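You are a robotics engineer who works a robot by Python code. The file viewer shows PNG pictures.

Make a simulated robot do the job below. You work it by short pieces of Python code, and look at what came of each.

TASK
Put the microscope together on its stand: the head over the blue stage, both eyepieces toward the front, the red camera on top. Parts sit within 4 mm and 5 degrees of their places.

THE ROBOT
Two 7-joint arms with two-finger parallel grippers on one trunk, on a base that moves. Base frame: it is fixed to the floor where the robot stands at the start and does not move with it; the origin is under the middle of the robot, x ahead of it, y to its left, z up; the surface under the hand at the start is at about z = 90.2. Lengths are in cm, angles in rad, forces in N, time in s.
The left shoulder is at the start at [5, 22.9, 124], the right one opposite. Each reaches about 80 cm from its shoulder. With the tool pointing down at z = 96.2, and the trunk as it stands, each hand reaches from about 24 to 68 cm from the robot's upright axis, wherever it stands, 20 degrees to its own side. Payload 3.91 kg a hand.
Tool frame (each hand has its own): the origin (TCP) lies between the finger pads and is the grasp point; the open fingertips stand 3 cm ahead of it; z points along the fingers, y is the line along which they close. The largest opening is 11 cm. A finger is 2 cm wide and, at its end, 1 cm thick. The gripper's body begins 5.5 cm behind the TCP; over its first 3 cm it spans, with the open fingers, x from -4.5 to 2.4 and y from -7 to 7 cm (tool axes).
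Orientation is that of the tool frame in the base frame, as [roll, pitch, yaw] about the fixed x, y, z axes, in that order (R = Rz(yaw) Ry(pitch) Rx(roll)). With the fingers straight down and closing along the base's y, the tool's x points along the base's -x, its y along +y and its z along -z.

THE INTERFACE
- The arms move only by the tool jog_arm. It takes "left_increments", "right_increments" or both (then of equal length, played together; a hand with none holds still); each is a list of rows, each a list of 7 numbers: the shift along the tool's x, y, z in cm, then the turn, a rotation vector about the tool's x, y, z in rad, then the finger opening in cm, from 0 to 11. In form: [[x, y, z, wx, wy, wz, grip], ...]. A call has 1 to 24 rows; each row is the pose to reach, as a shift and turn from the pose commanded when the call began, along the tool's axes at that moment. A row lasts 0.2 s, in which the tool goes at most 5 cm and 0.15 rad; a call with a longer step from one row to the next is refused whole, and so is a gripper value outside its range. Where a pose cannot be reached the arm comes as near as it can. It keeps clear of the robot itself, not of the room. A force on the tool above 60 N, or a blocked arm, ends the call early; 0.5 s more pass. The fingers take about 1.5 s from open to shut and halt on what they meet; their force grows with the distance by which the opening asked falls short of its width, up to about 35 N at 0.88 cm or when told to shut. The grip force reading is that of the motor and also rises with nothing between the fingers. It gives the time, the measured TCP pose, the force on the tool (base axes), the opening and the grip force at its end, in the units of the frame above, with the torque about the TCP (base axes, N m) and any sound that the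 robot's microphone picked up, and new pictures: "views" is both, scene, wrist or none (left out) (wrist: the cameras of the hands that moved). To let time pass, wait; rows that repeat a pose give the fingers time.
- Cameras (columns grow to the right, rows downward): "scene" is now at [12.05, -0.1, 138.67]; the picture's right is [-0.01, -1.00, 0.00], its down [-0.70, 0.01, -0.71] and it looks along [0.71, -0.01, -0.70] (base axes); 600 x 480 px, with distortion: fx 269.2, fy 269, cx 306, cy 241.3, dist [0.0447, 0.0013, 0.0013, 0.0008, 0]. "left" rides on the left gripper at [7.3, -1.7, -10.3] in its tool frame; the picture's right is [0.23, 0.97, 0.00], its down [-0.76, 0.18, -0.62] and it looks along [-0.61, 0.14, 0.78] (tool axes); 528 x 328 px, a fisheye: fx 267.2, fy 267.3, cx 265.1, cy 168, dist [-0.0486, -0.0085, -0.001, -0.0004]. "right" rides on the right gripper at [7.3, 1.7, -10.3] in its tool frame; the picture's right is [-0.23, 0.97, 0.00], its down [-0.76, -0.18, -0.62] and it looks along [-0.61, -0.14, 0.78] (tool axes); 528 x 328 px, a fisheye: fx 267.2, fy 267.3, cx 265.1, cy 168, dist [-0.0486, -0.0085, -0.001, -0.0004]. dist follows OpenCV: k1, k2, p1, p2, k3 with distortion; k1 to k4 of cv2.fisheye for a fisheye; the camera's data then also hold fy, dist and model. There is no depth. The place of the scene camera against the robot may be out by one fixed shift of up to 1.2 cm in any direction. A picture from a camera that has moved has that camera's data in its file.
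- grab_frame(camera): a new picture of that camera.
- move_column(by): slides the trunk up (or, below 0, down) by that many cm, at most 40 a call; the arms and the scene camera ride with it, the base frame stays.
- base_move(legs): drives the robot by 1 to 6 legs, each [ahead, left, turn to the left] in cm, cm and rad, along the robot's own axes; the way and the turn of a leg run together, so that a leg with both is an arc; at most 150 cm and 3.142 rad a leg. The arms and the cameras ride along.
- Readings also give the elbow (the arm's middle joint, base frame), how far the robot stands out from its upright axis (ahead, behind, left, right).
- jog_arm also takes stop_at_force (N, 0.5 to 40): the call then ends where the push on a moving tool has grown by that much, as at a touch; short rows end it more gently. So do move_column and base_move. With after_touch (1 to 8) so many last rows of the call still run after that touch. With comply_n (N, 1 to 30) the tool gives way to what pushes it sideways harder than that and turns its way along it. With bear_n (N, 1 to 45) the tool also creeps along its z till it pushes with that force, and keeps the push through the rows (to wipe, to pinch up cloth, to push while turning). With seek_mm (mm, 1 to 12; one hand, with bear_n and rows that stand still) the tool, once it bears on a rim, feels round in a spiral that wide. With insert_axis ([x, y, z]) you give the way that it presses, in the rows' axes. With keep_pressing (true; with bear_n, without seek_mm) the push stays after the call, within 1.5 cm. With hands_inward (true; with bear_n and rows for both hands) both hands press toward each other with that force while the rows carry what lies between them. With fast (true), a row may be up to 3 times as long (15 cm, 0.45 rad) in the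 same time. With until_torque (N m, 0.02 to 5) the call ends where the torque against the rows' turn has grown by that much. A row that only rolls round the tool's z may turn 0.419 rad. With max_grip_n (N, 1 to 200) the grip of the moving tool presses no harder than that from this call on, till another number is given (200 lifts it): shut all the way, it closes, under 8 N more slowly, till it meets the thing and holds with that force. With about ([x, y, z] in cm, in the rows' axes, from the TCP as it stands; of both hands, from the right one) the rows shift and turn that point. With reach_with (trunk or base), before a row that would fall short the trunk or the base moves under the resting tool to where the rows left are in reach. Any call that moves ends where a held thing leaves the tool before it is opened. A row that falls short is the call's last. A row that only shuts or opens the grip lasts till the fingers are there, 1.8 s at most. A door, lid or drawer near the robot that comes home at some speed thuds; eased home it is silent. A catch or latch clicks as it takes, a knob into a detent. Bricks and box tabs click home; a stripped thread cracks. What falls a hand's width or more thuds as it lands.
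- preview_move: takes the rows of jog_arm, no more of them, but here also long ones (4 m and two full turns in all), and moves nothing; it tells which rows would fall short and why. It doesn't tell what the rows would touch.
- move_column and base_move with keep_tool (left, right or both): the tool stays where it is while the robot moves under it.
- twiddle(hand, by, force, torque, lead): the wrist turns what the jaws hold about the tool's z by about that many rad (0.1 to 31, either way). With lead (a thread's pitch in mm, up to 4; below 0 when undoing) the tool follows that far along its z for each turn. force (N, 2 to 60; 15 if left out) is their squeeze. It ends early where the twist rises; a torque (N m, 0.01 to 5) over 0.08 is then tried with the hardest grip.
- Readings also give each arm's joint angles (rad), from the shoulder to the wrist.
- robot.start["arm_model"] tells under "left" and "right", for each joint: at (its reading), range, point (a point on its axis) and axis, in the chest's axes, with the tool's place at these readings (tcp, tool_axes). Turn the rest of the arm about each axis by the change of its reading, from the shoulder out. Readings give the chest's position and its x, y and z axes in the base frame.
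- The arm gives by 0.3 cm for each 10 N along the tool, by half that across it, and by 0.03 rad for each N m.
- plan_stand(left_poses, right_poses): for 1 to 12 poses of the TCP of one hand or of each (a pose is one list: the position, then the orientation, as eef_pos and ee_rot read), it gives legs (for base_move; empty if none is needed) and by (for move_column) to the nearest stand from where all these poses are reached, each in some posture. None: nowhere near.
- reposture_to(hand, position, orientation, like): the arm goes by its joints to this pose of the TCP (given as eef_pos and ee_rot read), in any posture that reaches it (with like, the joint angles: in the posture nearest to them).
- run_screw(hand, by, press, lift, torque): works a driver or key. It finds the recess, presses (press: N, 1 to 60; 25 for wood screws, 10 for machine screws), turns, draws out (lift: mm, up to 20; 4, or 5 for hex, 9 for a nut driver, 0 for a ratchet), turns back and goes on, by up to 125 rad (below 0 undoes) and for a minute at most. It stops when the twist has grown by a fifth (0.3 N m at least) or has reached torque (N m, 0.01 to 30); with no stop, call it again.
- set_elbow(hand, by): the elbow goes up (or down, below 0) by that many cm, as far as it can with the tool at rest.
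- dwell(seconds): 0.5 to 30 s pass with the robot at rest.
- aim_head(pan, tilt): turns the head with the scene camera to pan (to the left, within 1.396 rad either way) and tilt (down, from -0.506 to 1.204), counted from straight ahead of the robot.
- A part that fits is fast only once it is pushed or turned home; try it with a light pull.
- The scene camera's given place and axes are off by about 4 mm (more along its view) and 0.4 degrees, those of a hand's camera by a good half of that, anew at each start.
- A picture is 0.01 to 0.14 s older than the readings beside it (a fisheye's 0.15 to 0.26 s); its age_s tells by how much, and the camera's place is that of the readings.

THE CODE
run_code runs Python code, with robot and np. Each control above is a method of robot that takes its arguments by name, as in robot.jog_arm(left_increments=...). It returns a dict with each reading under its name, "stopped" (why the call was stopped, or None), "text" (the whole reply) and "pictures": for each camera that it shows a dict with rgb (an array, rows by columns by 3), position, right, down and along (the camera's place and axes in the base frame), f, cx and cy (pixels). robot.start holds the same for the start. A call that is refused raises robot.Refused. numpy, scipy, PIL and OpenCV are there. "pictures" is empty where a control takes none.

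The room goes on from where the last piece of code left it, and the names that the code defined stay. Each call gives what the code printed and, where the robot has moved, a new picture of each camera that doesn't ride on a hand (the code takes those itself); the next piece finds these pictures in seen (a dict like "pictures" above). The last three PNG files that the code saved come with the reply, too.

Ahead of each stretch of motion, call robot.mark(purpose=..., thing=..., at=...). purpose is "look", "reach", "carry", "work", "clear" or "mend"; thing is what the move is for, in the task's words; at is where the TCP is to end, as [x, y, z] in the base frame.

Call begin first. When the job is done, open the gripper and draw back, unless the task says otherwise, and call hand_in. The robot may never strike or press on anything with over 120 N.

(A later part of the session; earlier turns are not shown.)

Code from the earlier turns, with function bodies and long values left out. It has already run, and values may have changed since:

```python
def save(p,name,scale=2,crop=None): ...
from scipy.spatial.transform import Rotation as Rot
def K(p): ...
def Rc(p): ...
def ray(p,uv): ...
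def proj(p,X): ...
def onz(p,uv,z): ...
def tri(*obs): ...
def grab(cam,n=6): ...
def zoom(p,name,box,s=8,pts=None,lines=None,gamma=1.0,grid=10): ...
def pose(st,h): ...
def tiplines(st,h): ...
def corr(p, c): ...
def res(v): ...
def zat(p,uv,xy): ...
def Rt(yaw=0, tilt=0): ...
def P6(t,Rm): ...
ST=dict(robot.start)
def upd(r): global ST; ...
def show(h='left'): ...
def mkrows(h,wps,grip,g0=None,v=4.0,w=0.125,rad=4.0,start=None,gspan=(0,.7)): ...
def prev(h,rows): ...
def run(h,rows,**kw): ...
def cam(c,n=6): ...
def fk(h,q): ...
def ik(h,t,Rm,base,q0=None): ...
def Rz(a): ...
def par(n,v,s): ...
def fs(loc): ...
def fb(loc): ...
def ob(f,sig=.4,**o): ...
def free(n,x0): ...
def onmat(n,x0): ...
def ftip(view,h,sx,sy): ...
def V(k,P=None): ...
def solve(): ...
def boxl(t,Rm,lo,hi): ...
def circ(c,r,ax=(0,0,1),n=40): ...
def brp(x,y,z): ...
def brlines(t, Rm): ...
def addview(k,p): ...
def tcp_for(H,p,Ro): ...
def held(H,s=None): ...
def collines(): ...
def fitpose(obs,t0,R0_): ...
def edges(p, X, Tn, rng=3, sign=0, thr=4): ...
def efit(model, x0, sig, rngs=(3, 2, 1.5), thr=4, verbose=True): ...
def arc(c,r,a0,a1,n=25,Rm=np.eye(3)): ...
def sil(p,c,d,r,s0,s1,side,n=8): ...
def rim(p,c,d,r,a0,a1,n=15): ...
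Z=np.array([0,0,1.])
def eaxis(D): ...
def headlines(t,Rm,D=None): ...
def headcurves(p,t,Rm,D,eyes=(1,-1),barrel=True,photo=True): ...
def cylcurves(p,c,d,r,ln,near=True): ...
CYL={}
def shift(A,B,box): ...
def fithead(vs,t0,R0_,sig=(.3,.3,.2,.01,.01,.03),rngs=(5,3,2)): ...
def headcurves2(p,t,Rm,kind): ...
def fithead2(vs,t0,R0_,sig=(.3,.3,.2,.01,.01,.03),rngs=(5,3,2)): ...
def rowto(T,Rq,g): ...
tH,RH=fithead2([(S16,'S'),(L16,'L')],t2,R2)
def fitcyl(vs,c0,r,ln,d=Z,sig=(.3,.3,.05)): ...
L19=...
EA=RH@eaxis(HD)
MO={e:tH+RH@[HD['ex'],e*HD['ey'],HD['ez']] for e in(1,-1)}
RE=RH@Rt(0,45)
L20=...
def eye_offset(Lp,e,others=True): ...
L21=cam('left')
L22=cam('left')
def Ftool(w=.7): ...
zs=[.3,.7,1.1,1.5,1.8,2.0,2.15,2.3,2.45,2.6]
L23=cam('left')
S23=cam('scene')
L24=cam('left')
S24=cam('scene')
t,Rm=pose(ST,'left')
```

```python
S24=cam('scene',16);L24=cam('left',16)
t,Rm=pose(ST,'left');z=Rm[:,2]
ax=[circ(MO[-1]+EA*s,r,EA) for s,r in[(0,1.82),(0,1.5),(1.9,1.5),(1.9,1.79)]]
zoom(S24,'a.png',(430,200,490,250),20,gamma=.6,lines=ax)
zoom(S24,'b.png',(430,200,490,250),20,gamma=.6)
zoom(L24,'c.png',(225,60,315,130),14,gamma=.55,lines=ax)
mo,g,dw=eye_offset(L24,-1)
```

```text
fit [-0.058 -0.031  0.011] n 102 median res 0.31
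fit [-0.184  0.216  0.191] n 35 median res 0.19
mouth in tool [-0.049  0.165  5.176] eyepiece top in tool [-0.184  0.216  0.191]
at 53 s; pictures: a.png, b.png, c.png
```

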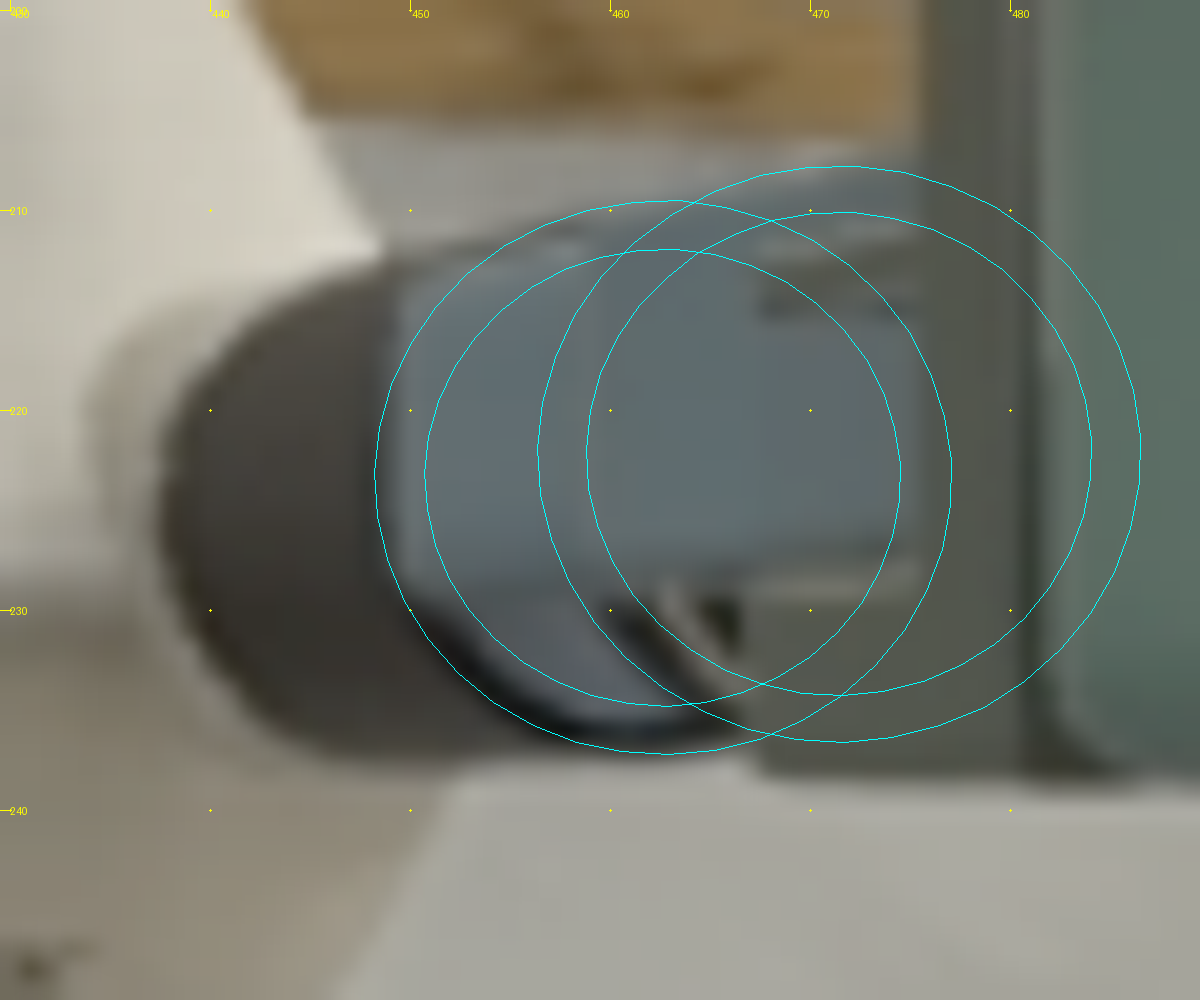

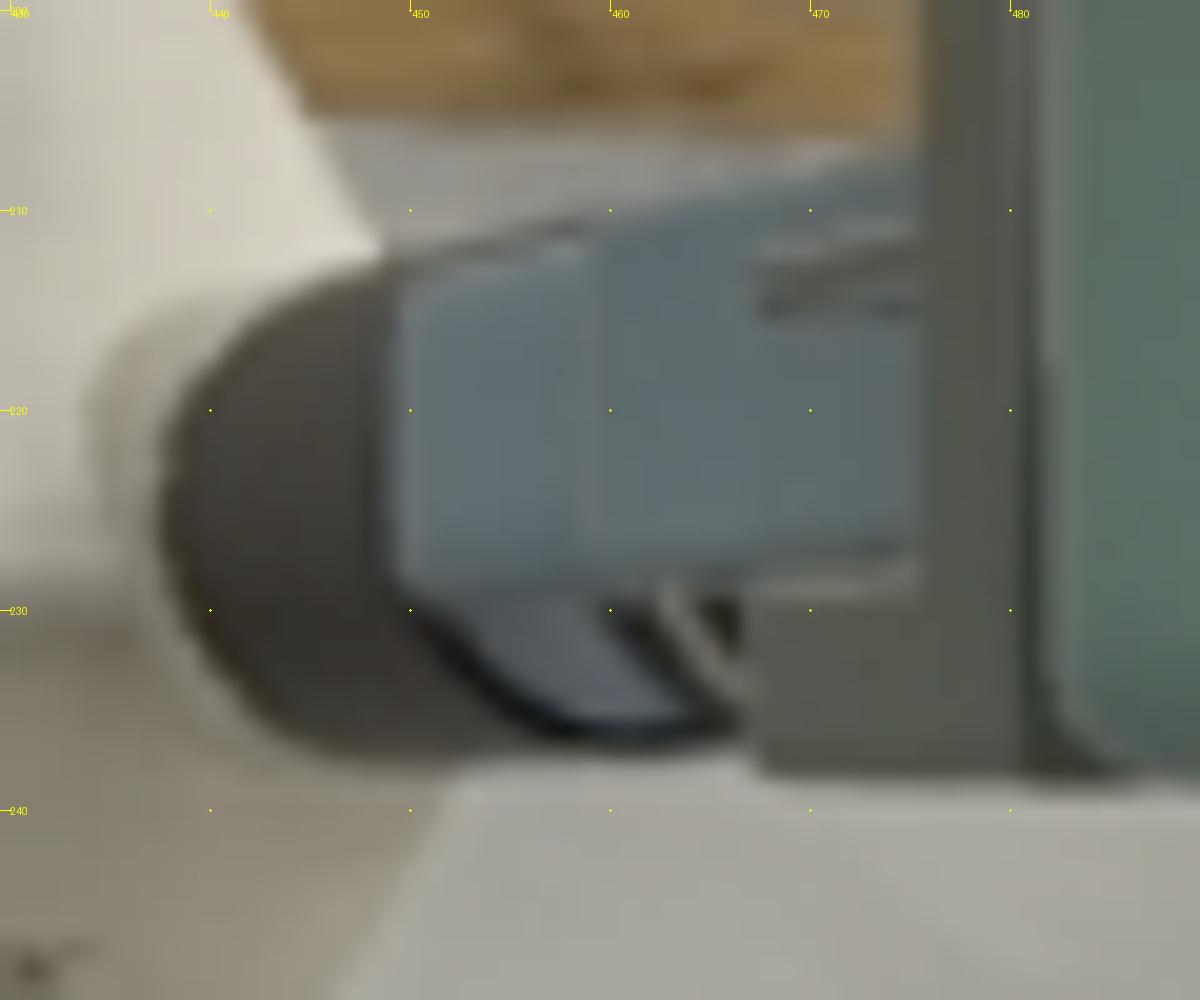

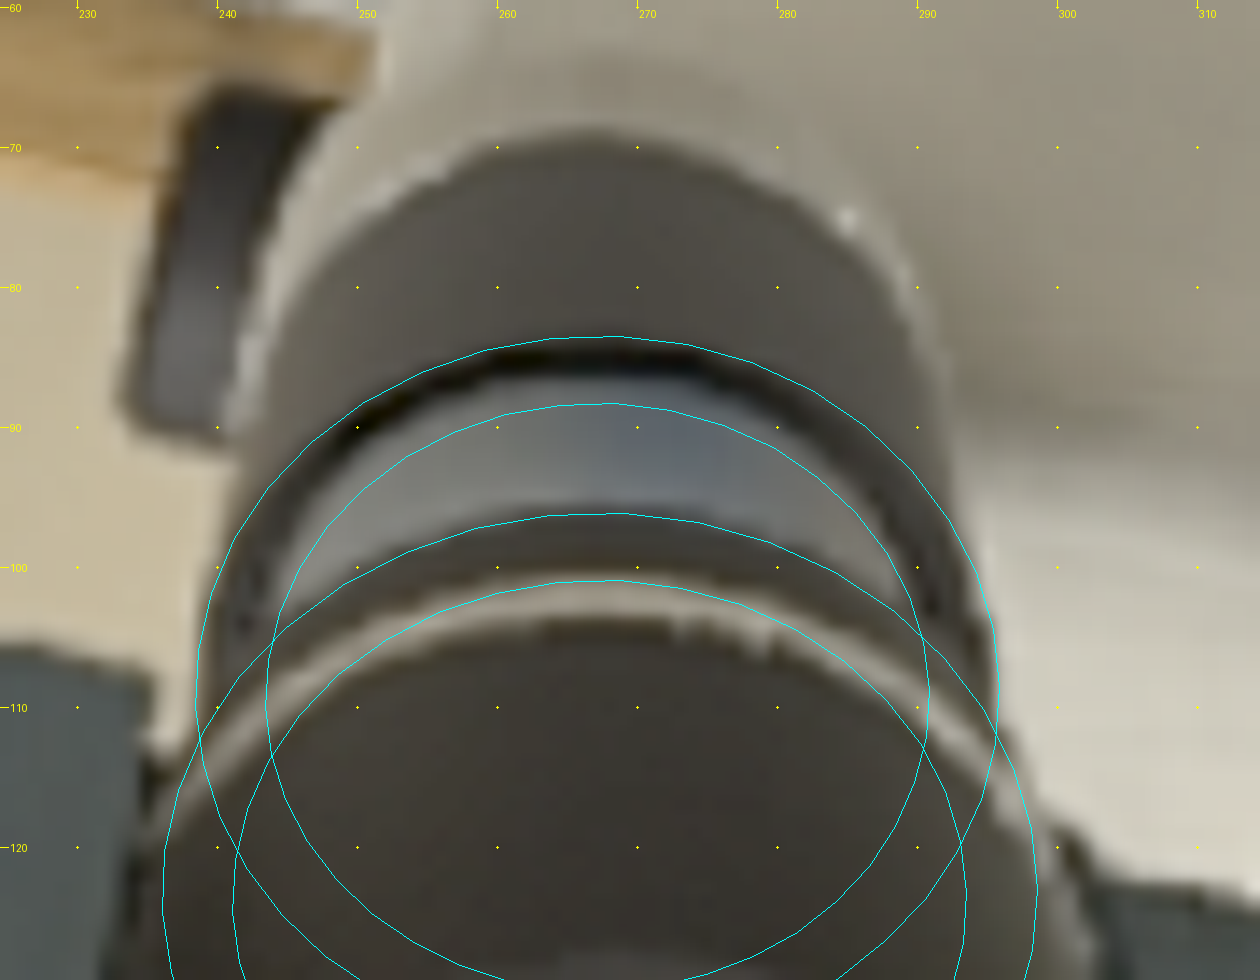

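```python
run('left',[[0,0,0,0,0,0,0]]*4,bear_n=10,seek_mm=2)
L25=cam('left');S25=cam('scene'); Ftool()
t,Rm=pose(ST,'left'); print('mouth in tool (readings)',Rm.T@(MO[-1]-t))
zoom(L25,'a.png',(200,30,400,220),5,grid=0,gamma=.6)
zoom(S25,'b.png',(360,160,520,280),7,lines=headlines(tH,RH)[1:7],gamma=.6)
```

```text
t 56.8 stopped: stopped in row 4 (left hand): it sank and bears again, or is held from two sides; the commanded pose is now the measured one | pos [50.14, -20.74, 117.52] rot [3.141, 0.799, -3.126] F [-2.8, -0.2, -0.7] T [0.0, 0.01, 0.01] gap 3.61 grip 19.3
  q [2.169, 0.065, -1.892, 1.861, -1.691, 1.658, -0.911] elbow [49.7, 4.04, 141.1]
  > left joints allow a turn about the tool's z of: [2.094, -4.014]
  > the left tool went since the first touch: [1.68, 0.04, -1.4]
  > stopped in row 4 (left hand): it sank and bears again, or is held from two sides; the commanded pose is now the measured one
F tool [ 1.955 -0.155 -2.009] T tool [-0.007  0.01  -0.007]
mouth in tool (readings) [ 0.257 -0.064  3.074]
at 57 s; pictures: scene, a.png, b.png
```

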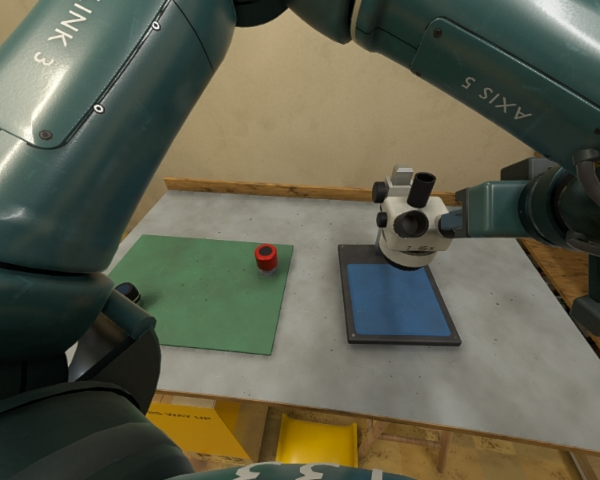

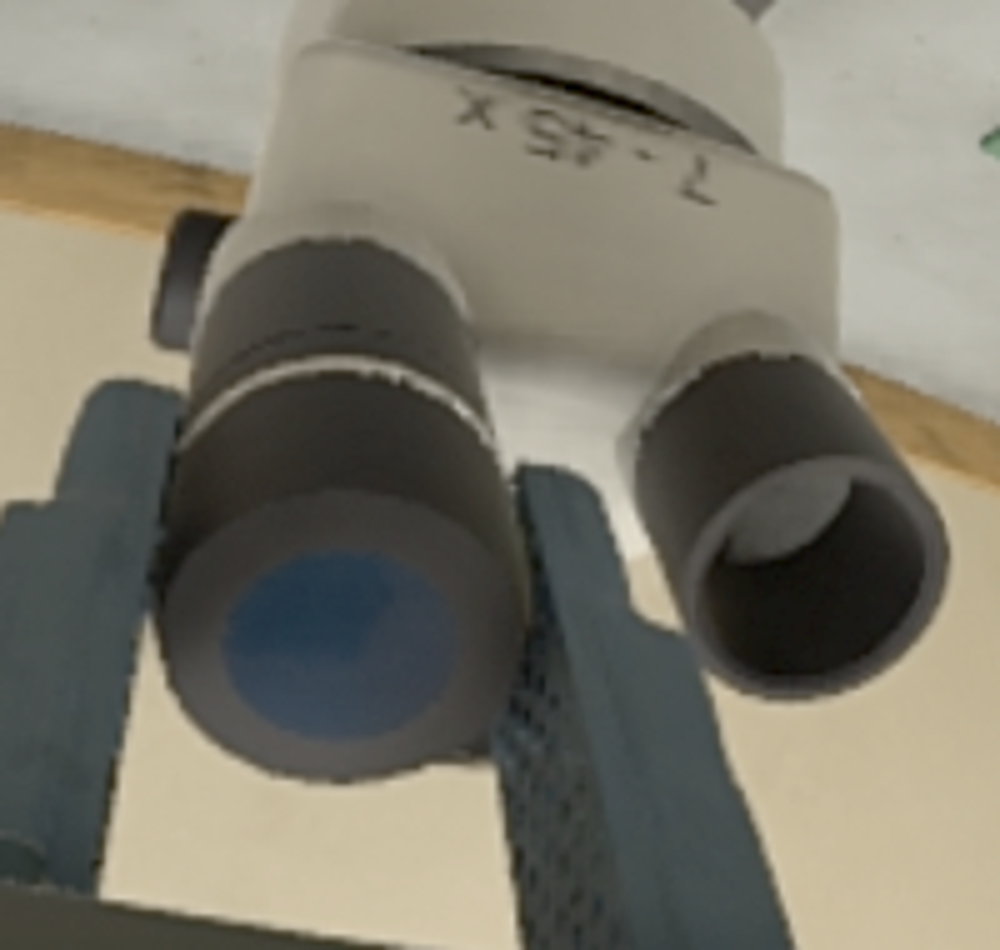

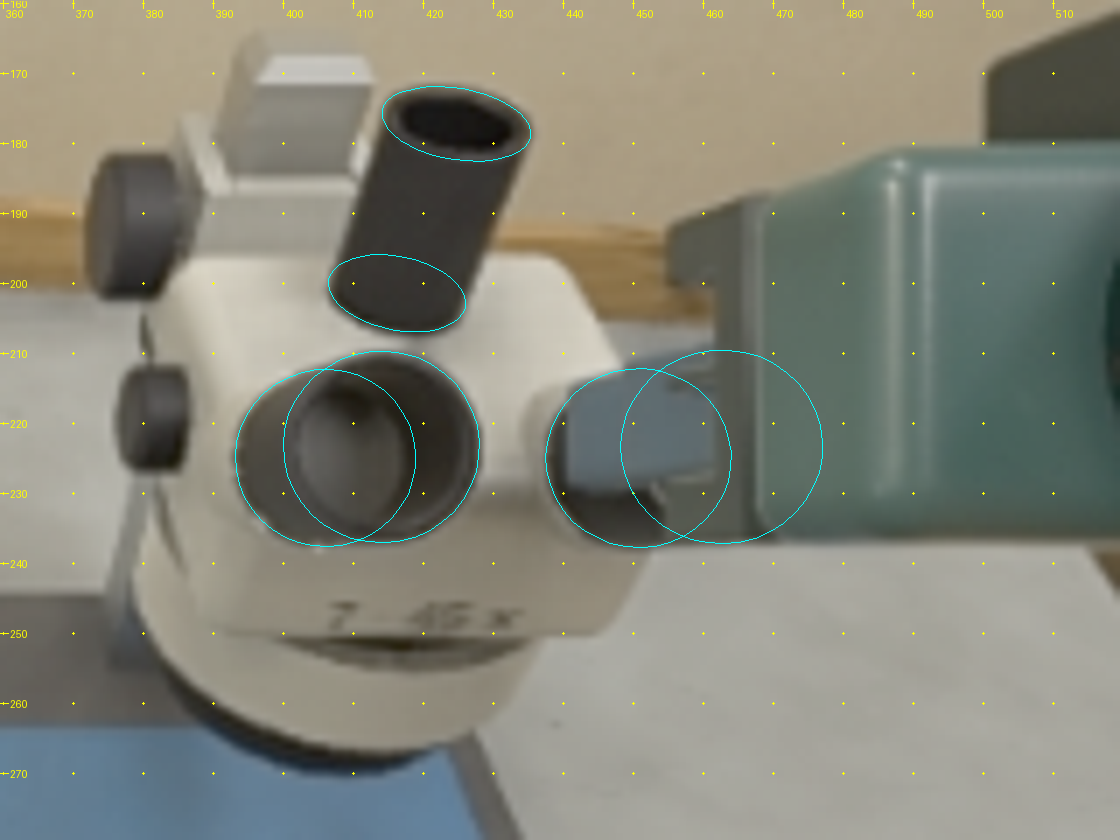

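```python
moS,gS,dw=eye_offset(L25,-1)
t,Rm=pose(ST,'left')
robot.mark(purpose='clear',thing='eyepiece',at=[float(x) for x in t-5.5*Rm[:,2]])
run('left',[[0,0,0,0,0,0,5.0],[0,0,-1,0,0,0,5.0],[0,0,-3.2,0,0,0,5.0],[0,0,-5.5,0,0,0,5.0]])
L26=cam('left')
GE=np.r_[CYL['eyeL'][:2],96.25]
t,Rm=pose(ST,'left')
rows=mkrows('left',[(t+[-1,14,0],Rt(0,38)),(GE+[0,-3,13],Rt(0,0)),(GE+[0,0,6],Rt(0,0))],5.4,g0=5.0,rad=8); prev('left',rows)
zoom(L26,'a.png',(160,10,420,220),5,grid=0,gamma=.6,lines=[circ(MO[-1]+3.15*EA,1.77,EA)])
if 'every row' in robot.preview_move(left_increments=rows)['text']:
    robot.mark(purpose='reach',thing='eyepiece',at=[float(x) for x in GE])
    run('left',rows)
    L27=cam('left');S27=cam('scene')
    c=fitcyl([L27],CYL['eyeL'][:3],1.79,2.43); print(c-CYL['eyeL'][:3])
    zoom(L27,'b.png',(160,10,420,220),4,lines=[circ(c,1.79),circ(c-2.43*Z,1.79)],grid=20,gamma=.7)
    zoom(S27,'c.png',(360,160,520,280),7,lines=headlines(tH,RH)[1:7]+[circ(MO[-1]+3.15*EA,1.77,EA)],gamma=.6)
```

```text
fit [ 0.071 -0.077 -0.079] n 99 median res 0.37
fit [0.072 0.004 0.193] n 31 median res 0.27
mouth in tool [ 0.327 -0.14   2.995] eyepiece top in tool [0.072 0.004 0.193]
t 58.3 stopped: None | pos [46.29, -20.78, 121.1] rot [3.141, 0.799, -3.126] F [0.6, -0.1, 0.4] T [0.02, 0.02, 0.01] gap 5.01 grip 0.1
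  q [2.241, 0.021, -1.787, 1.855, -1.581, 1.74, -0.897] elbow [47.54, 3.63, 142.81]
  > left joints allow a turn about the tool's z of: [2.094, -3.84]
18 rows: left hand would fall short: row 7, 8, 9, 10, 11, 12, 13, 14, 15, 16, 17, 18 (row 7: joint 4 at its end (1 is at the shoulder); short by 2.9 cm and 0.052 rad; another posture of the arm reaches the last pose; with reach_with the robot looks for a place from which the rows are in reach)
at 58 s; pictures: scene, a.png
```

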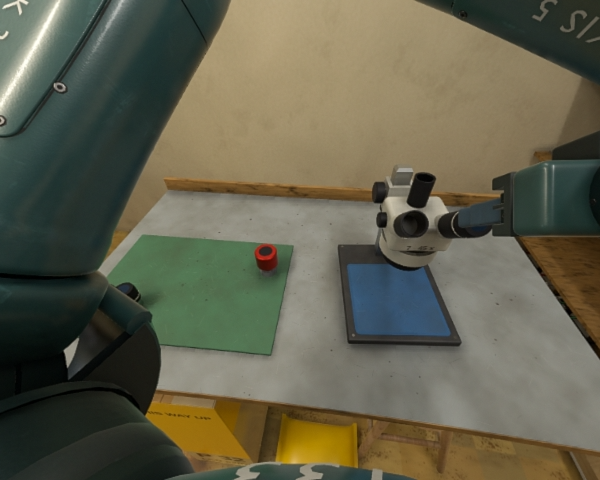

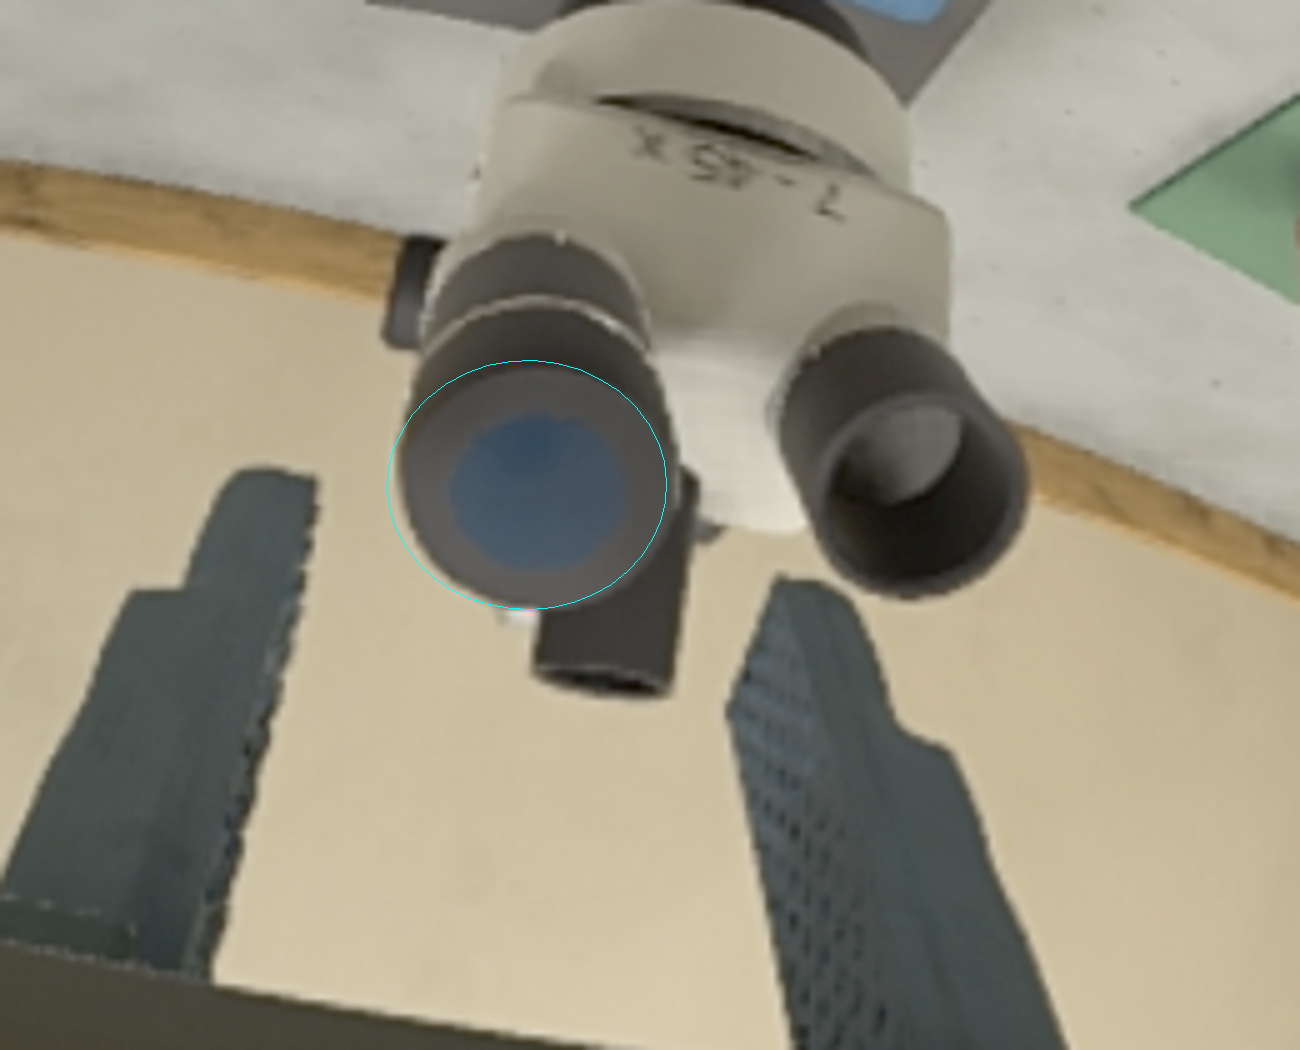

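```python
rows=mkrows('left',[([46.5,-8,121],Rt(0,32)),([56,11,113],Rt(0,3)),(GE+[0,-1,10],Rt(5,0)),(GE+[0,0,6],Rt(5,0))],5.4,g0=5.0,rad=8); prev('left',rows)
if 'every row' in robot.preview_move(left_increments=rows)['text']:
    robot.mark(purpose='reach',thing='eyepiece',at=[float(x) for x in GE])
    run('left',rows)
    L27=cam('left');S27=cam('scene')
    c=fitcyl([L27],CYL['eyeL'][:3],1.79,2.43); print(c-CYL['eyeL'][:3])
    zoom(L27,'b.png',(160,10,420,220),4,lines=[circ(c,1.79),circ(c-2.43*Z,1.79)],grid=20,gamma=.7)
    zoom(S27,'c.png',(360,160,520,280),7,lines=headlines(tH,RH)[1:7]+[circ(MO[-1]+3.15*EA,1.77,EA)],gamma=.6)
```

```text
18 rows: every row is in reach
t 62.3 stopped: None | pos [54.34, 34.43, 102.34] rot [-3.138, 0.0, -3.052] F [-0.2, 0.2, 1.1] T [-0.03, -0.03, 0.02] gap 5.31 grip 0.1
  q [1.806, 2.157, -1.789, 2.143, -1.688, 1.621, -2.532] elbow [27.44, 47.53, 120.18]
  > left joints allow a turn about the tool's z of: [0.349, -5.585]
fit [54.083 34.65  96.022] n 35 median res 0.43
[-0.254  0.088 -0.1  ]
at 62 s; pictures: scene, b.png, c.png
```

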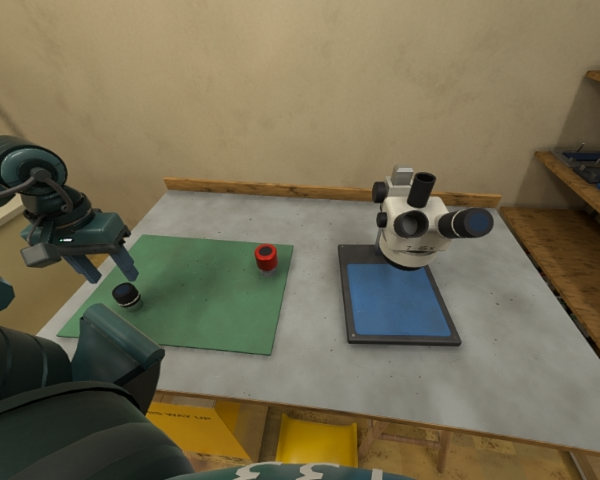

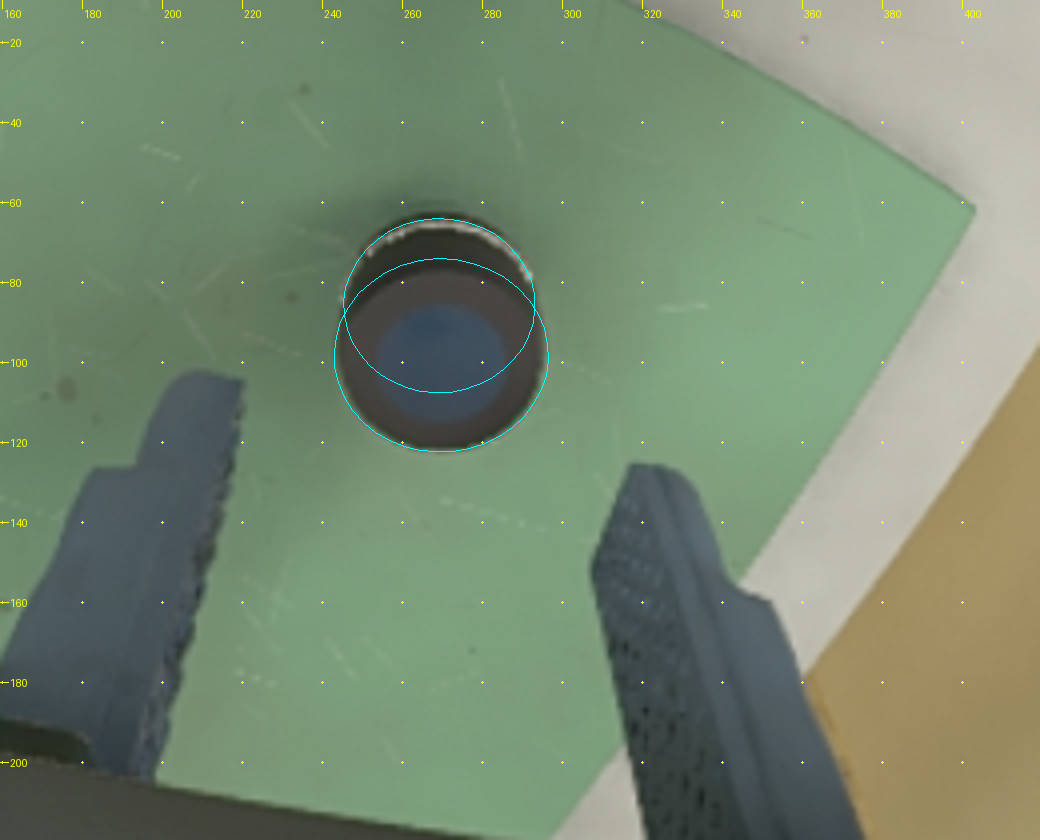

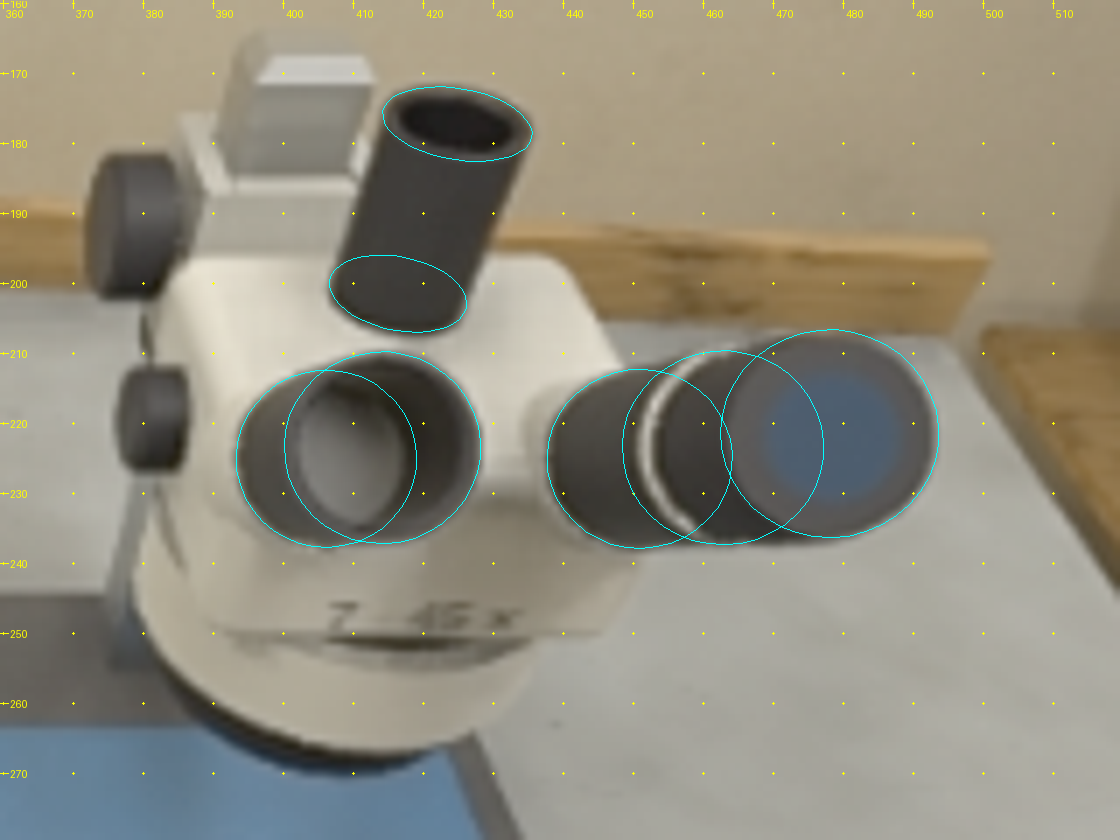

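```python
GE=np.array([54.2,34.58,96.28])
run('left',mkrows('left',[(GE,Rt(5,0))],5.0,g0=5.4,v=2.5))
if ST['stopped'] is None and np.linalg.norm(ST['left_contact_force'])<3 and np.linalg.norm(np.array(ST['left_eef_pos'])-GE)<.35:
    run('left',[[0,0,0,0,0,0,0]],max_grip_n=22)
L28=cam('left')
t,Rm=pose(ST,'left')
zoom(L28,'a.png',(160,50,380,230),5,lines=[circ(t+Rm[:,2]*z,r,Rm[:,2]) for z,r in[(.15,1.79),(3.3,1.79)]],grid=20,gamma=.7)
pre=MO[1]+EA*(5.9+1.6)-.15*RE[:,0]
rows=mkrows('left',[(t+[1,-2,9],Rt(5,0)),([55,11,113],Rt(0,5)),(pre+EA*2+[.5,8,0],Rt(0,34)),(pre+EA*2.6,RE),(pre,RE)],0,rad=8,v=3.6); prev('left',rows)
```

```text
t 63.4 stopped: None | pos [54.29, 34.6, 96.37] rot [3.135, -0.001, -3.055] F [-0.6, -0.1, -0.3] T [-0.01, 0.01, 0.04] gap 4.99 grip 0.0
  q [1.782, 2.143, -1.99, 2.105, -1.798, 1.429, -2.527] elbow [28.1, 47.5, 120.42]
  > left joints allow a turn about the tool's z of: [0.349, -5.76]
t 64.4 stopped: None | pos [54.28, 34.6, 96.39] rot [3.135, -0.001, -3.055] F [0.8, 0.2, -0.4] T [-0.03, 0.02, 0.0] gap 3.59 grip 20.1
  q [1.78, 2.143, -1.988, 2.107, -1.798, 1.428, -2.527] elbow [27.6, 47.87, 120.12]
  > left joints allow a turn about the tool's z of: [0.349, -5.76]
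20 rows: every row is in reach
at 64 s; pictures: scene, a.png
```

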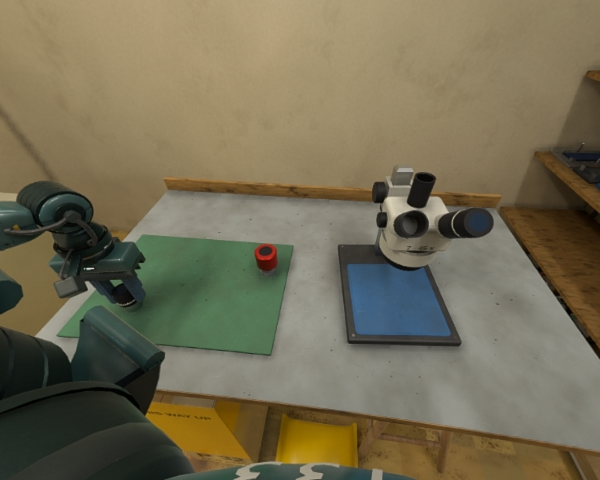

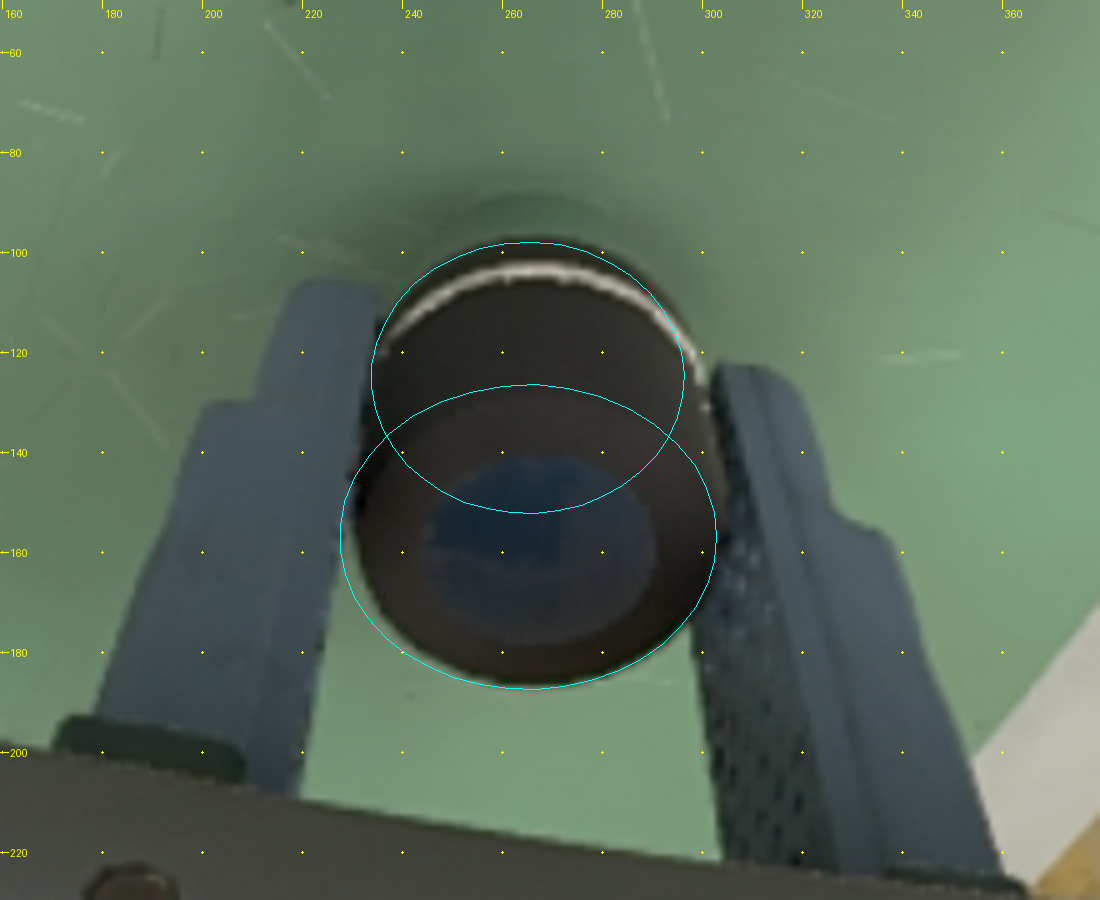

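```python
for r_ in rows[-9:]:
    tip=t+Rm@r_[:3]+Rm@Rot.from_rotvec(r_[3:6]).as_matrix()@[0,0,6]; print(RE.T@(tip-MO[1]))
robot.mark(purpose='carry',thing='eyepiece',at=[float(x) for x in MO[1]+EA*3.2])
run('left',rows)
L29=cam('left');S29=cam('scene')
t,Rm=pose(ST,'left'); print('mouth in tool (readings)',Rm.T@(MO[1]-t),'angle',Rot.from_matrix(Rm.T@RE).as_rotvec())
mo,g,dw=eye_offset(L29,1,others=False)
el=[circ(t+Rm[:,2]*z,r,Rm[:,2]) for z,r in[(.15,1.79),(3.3,1.79),(5.4,1.5)]]
zoom(L29,'a.png',(140,10,400,220),5,lines=headlines(tH,RH)[3:7]+el,grid=20,gamma=.6)
zoom(S29,'b.png',(360,160,520,280),7,lines=headlines(tH,RH)[3:7]+el,gamma=.7)
```

```text
[ 2.317 19.272  4.352]
[ 1.918 16.465  2.528]
[ 1.503 13.659  0.668]
[ 1.073 10.85  -1.222]
[ 0.677  7.869 -2.714]
[ 0.291  4.627 -3.542]
[-0.055  1.205 -3.948]
[-0.172 -0.    -2.715]
[-0.169 -0.    -1.5  ]
t 68.8 stopped: None | pos [46.63, -14.57, 120.5] rot [-3.126, 0.8, -3.117] F [0.3, 0.1, -1.1] T [0.02, 0.04, 0.04] gap 3.59 grip 20.0
  q [2.311, 0.183, -1.815, 2.112, -1.555, 1.7, -0.808] elbow [48.75, 8.29, 144.34]
  > left joints allow a turn about the tool's z of: [2.094, -3.84]
mouth in tool (readings) [ 0.032 -0.     7.626] angle [-0.005 -0.002  0.004]
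fit [ 0.186 -0.085  0.009] n 35 median res 0.38
fit [0.079 0.021 0.016] n 45 median res 0.47
mouth in tool [ 0.218 -0.085  7.635] eyepiece top in tool [0.079 0.021 0.016]
at 69 s; pictures: scene, a.png, b.png
```

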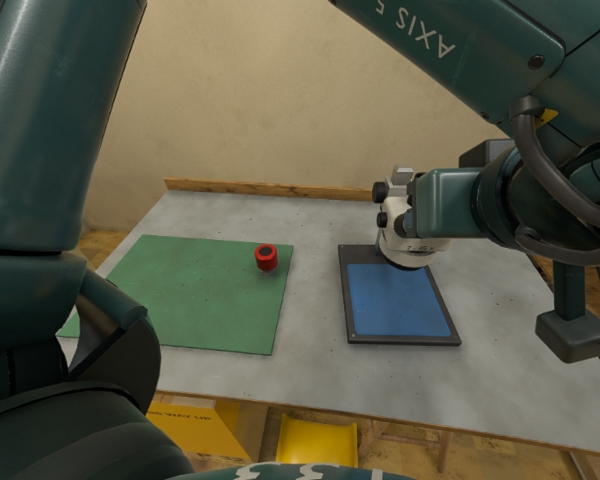

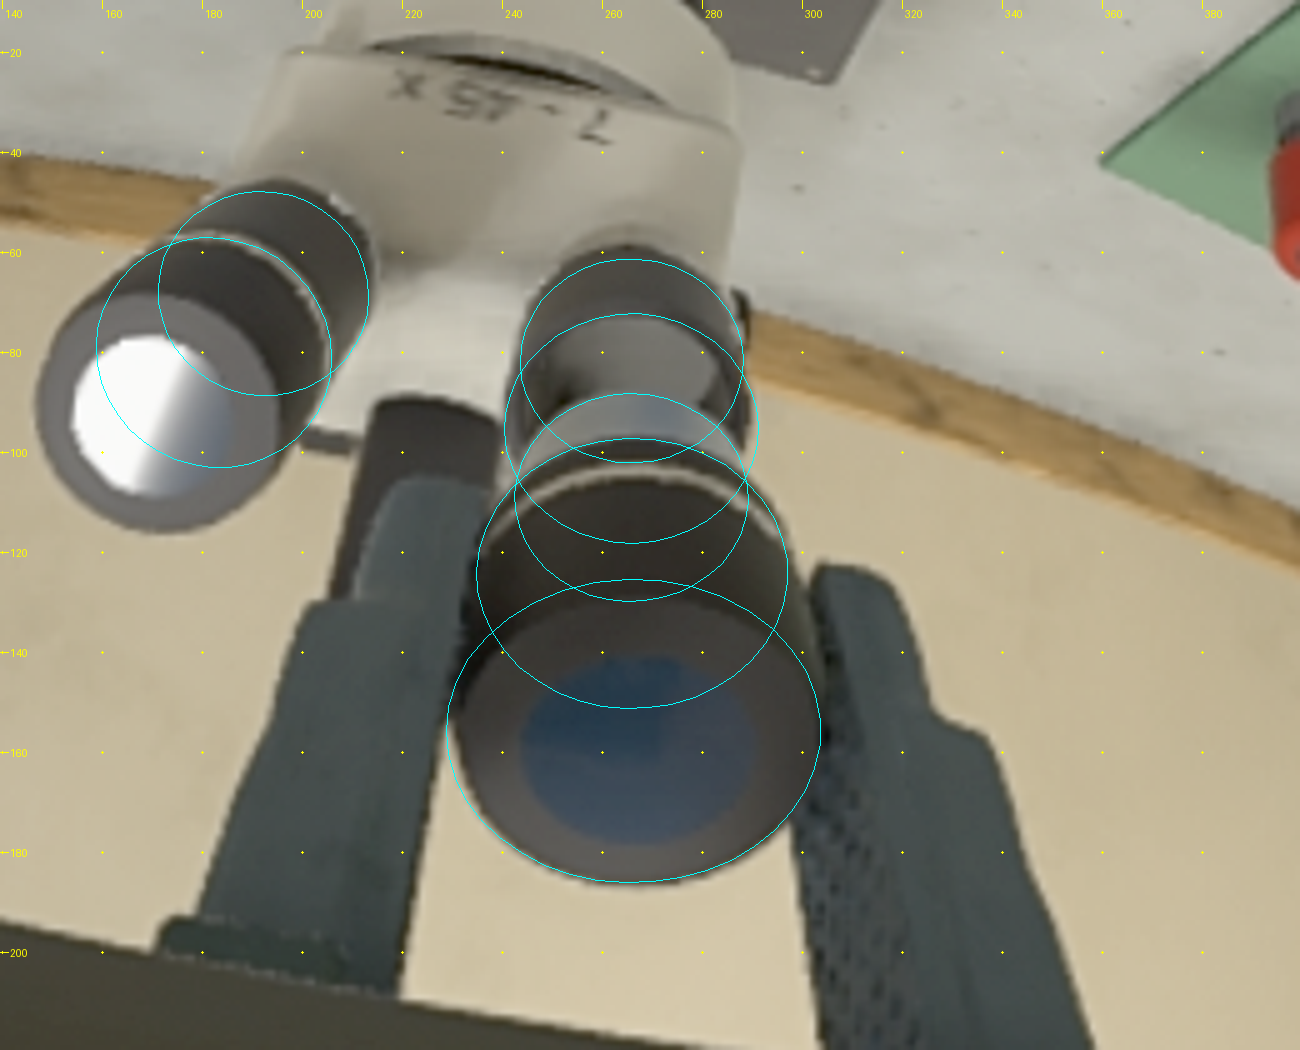

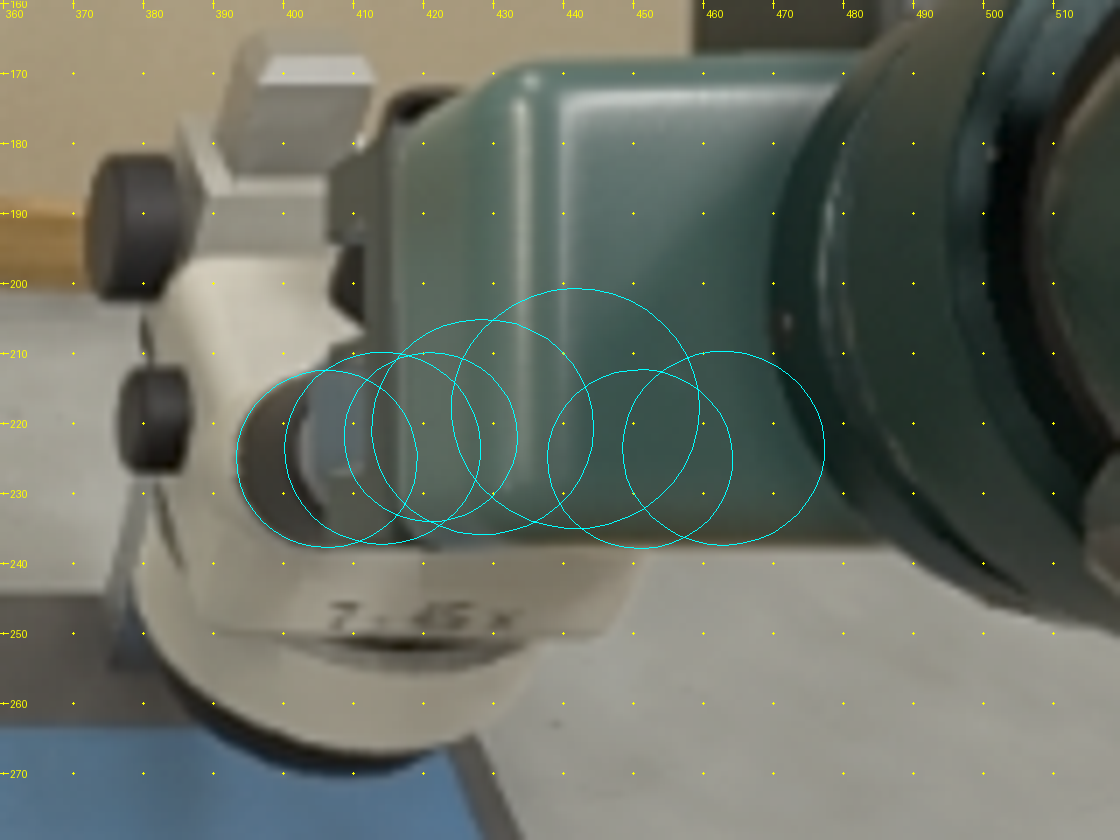

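```python
run('left',[[-.06,0,.6,-.002,0,0,0],[-.11,0,1.3,-.004,0,0,0],[-.11,0,1.8,-.004,0,0,0]])
t,Rm=pose(ST,'left'); print('mouth in tool (readings)',Rm.T@(MO[1]-t)); Ftool()
if ST['stopped'] is None and np.linalg.norm(ST['left_contact_force'])<6:
    robot.mark(purpose='work',thing='eyepiece',at=[float(x) for x in MO[1]+EA*3.2])
    run('left',[[0,0,0,0,0,0,0]]*4,bear_n=10,seek_mm=3)
L30=cam('left');S30=cam('scene'); Ftool()
t,Rm=pose(ST,'left'); print('mouth in tool (readings)',Rm.T@(MO[1]-t))
zoom(L30,'a.png',(120,30,360,220),5,grid=0,gamma=.6)
```

```text
t 69.7 stopped: None | pos [47.95, -14.56, 119.22] rot [-3.137, 0.799, -3.128] F [-0.8, 0.4, -1.1] T [-0.02, 0.01, 0.01] gap 3.59 grip 20.2
  q [2.285, 0.201, -1.855, 2.115, -1.602, 1.681, -0.82] elbow [49.48, 8.69, 143.93]
  > left joints allow a turn about the tool's z of: [2.094, -3.84]
mouth in tool (readings) [ 0.027 -0.025  5.787]
F tool [ 0.841  0.409 -0.292] T tool [ 0.007  0.01  -0.021]
t 88.9 stopped: None | pos [50.02, -14.76, 117.51] rot [3.141, 0.812, 3.137] F [-10.1, 5.3, 2.7] T [0.13, 0.07, 0.26] gap 3.59 grip 20.2
  q [2.229, 0.223, -1.909, 2.108, -1.702, 1.655, -0.846] elbow [50.93, 8.78, 142.43]
  > left joints allow a turn about the tool's z of: [2.094, -3.84]
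  > the left tool went since the first touch: [0.12, -0.21, 0.12]
F tool [ 4.499  5.259 -9.683] T tool [-0.278  0.071 -0.085]
mouth in tool (readings) [0.286 0.212 3.107]
at 89 s; pictures: scene, a.png
```

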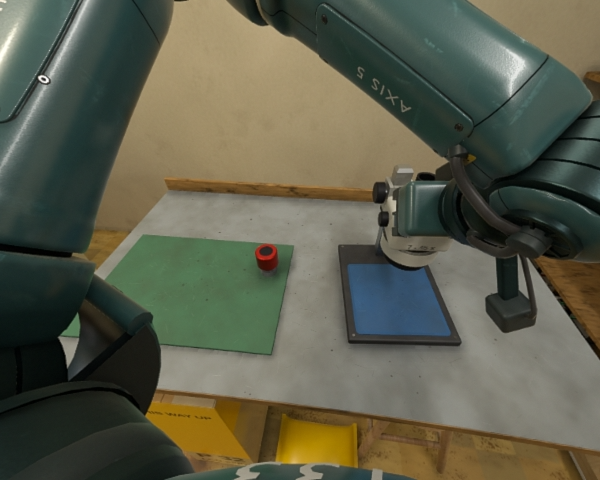

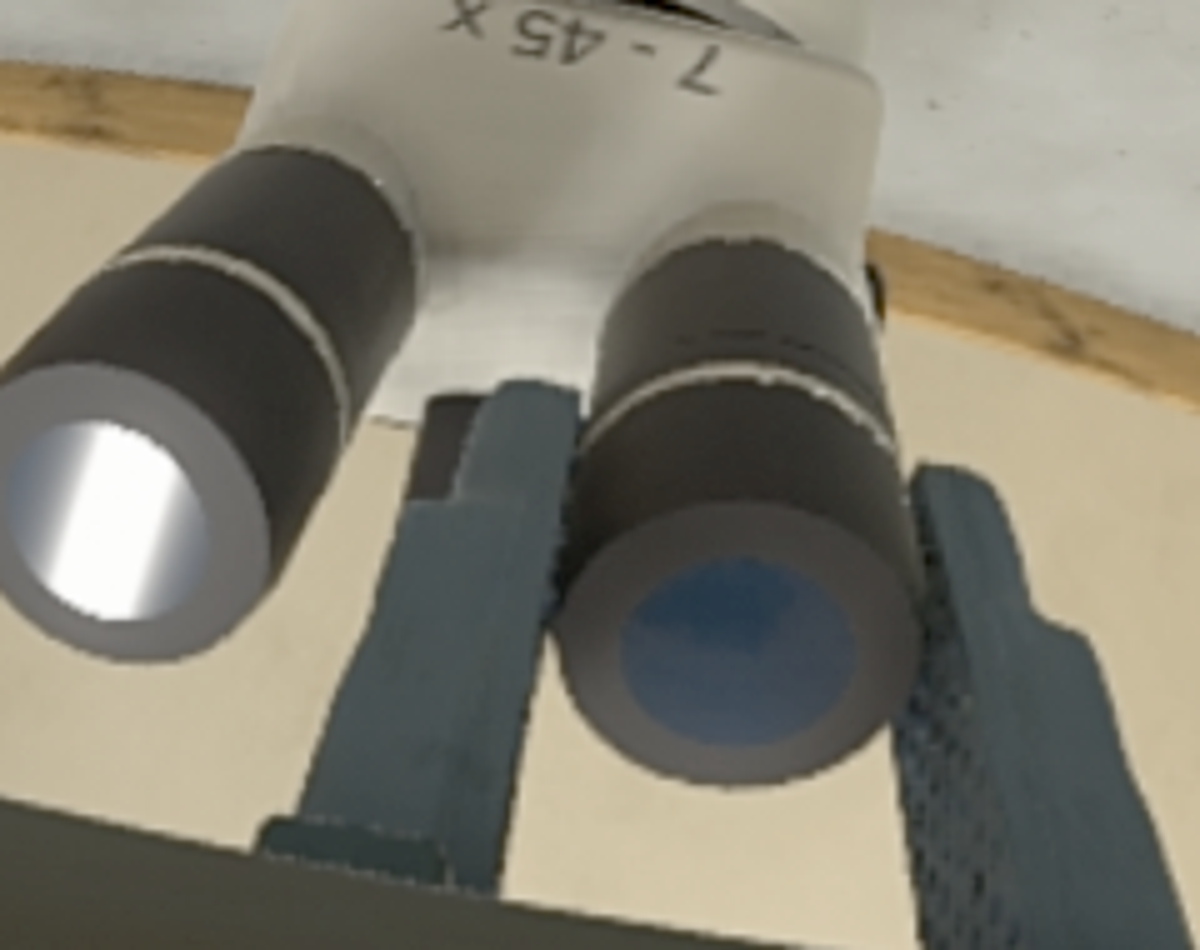

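```python
t,Rm=pose(ST,'left')
robot.mark(purpose='clear',thing='eyepiece',at=[float(x) for x in t-6*Rm[:,2]])
run('left',[[.1,.2,-.25,0,0,0,4.8],[.1,.2,-1.2,0,0,0,4.8],[.1,.2,-3.6,0,0,0,4.8],[.1,.4,-6,0,0,0,4.8]])
L31=cam('left')
GC=np.r_[CYL['cam'][:2],95.6]
rows=mkrows('left',[([47.5,-5,121],Rt(0,32)),(GC+[-2,-1,15],Rt(0,0)),(GC+[0,0,7],Rt(0,0))],6.6,g0=4.8,rad=8,gspan=(.3,.8)); prev('left',rows)
zoom(L31,'a.png',(130,10,390,220),4,grid=0,gamma=.6,lines=[circ(MO[e]+3.15*EA,1.77,EA) for e in(1,-1)])
if 'every row' in robot.preview_move(left_increments=rows)['text']:
    robot.mark(purpose='reach',thing='red camera',at=[float(x) for x in GC])
    run('left',rows)
    L32=cam('left');S32=cam('scene')
    c=fitcyl([L32],CYL['cam'][:3],2.31,3.6); print(c-CYL['cam'][:3])
    zoom(L32,'b.png',(160,10,420,220),4,lines=[circ(c,2.31),circ(c-3.6*Z,2.31),circ(np.r_[c[:2],90.35],1.8)],grid=20,gamma=.7)
    zoom(S32,'c.png',(360,160,520,280),7,lines=headlines(tH,RH)[1:7]+[circ(MO[e]+3.15*EA,1.77,EA) for e in(1,-1)],gamma=.6)
```

```text
t 90.1 stopped: None | pos [45.99, -14.51, 121.52] rot [-3.117, 0.809, -3.13] F [0.9, -0.6, -0.1] T [0.0, 0.03, 0.0] gap 4.8 grip 0.0
  q [2.311, 0.19, -1.777, 2.124, -1.557, 1.73, -0.812] elbow [48.82, 8.64, 144.28]
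  > left joints allow a turn about the tool's z of: [2.094, -3.84]
12 rows: every row is in reach
t 92.9 stopped: None | pos [64.12, 8.96, 102.52] rot [3.141, 0.002, -3.139] F [0.4, -1.0, -0.3] T [-0.03, 0.01, -0.02] gap 6.65 grip 0.0
  q [1.857, 1.23, -1.997, 1.93, -1.539, 1.391, -1.939] elbow [51.27, 35.8, 127.13]
  > left joints allow a turn about the tool's z of: [1.047, -4.887]
fit [64.242  9.104 96.958] n 28 median res 0.35
[ 0.077  0.167 -0.038]
at 93 s; pictures: scene, a.png, b.png, c.png
```

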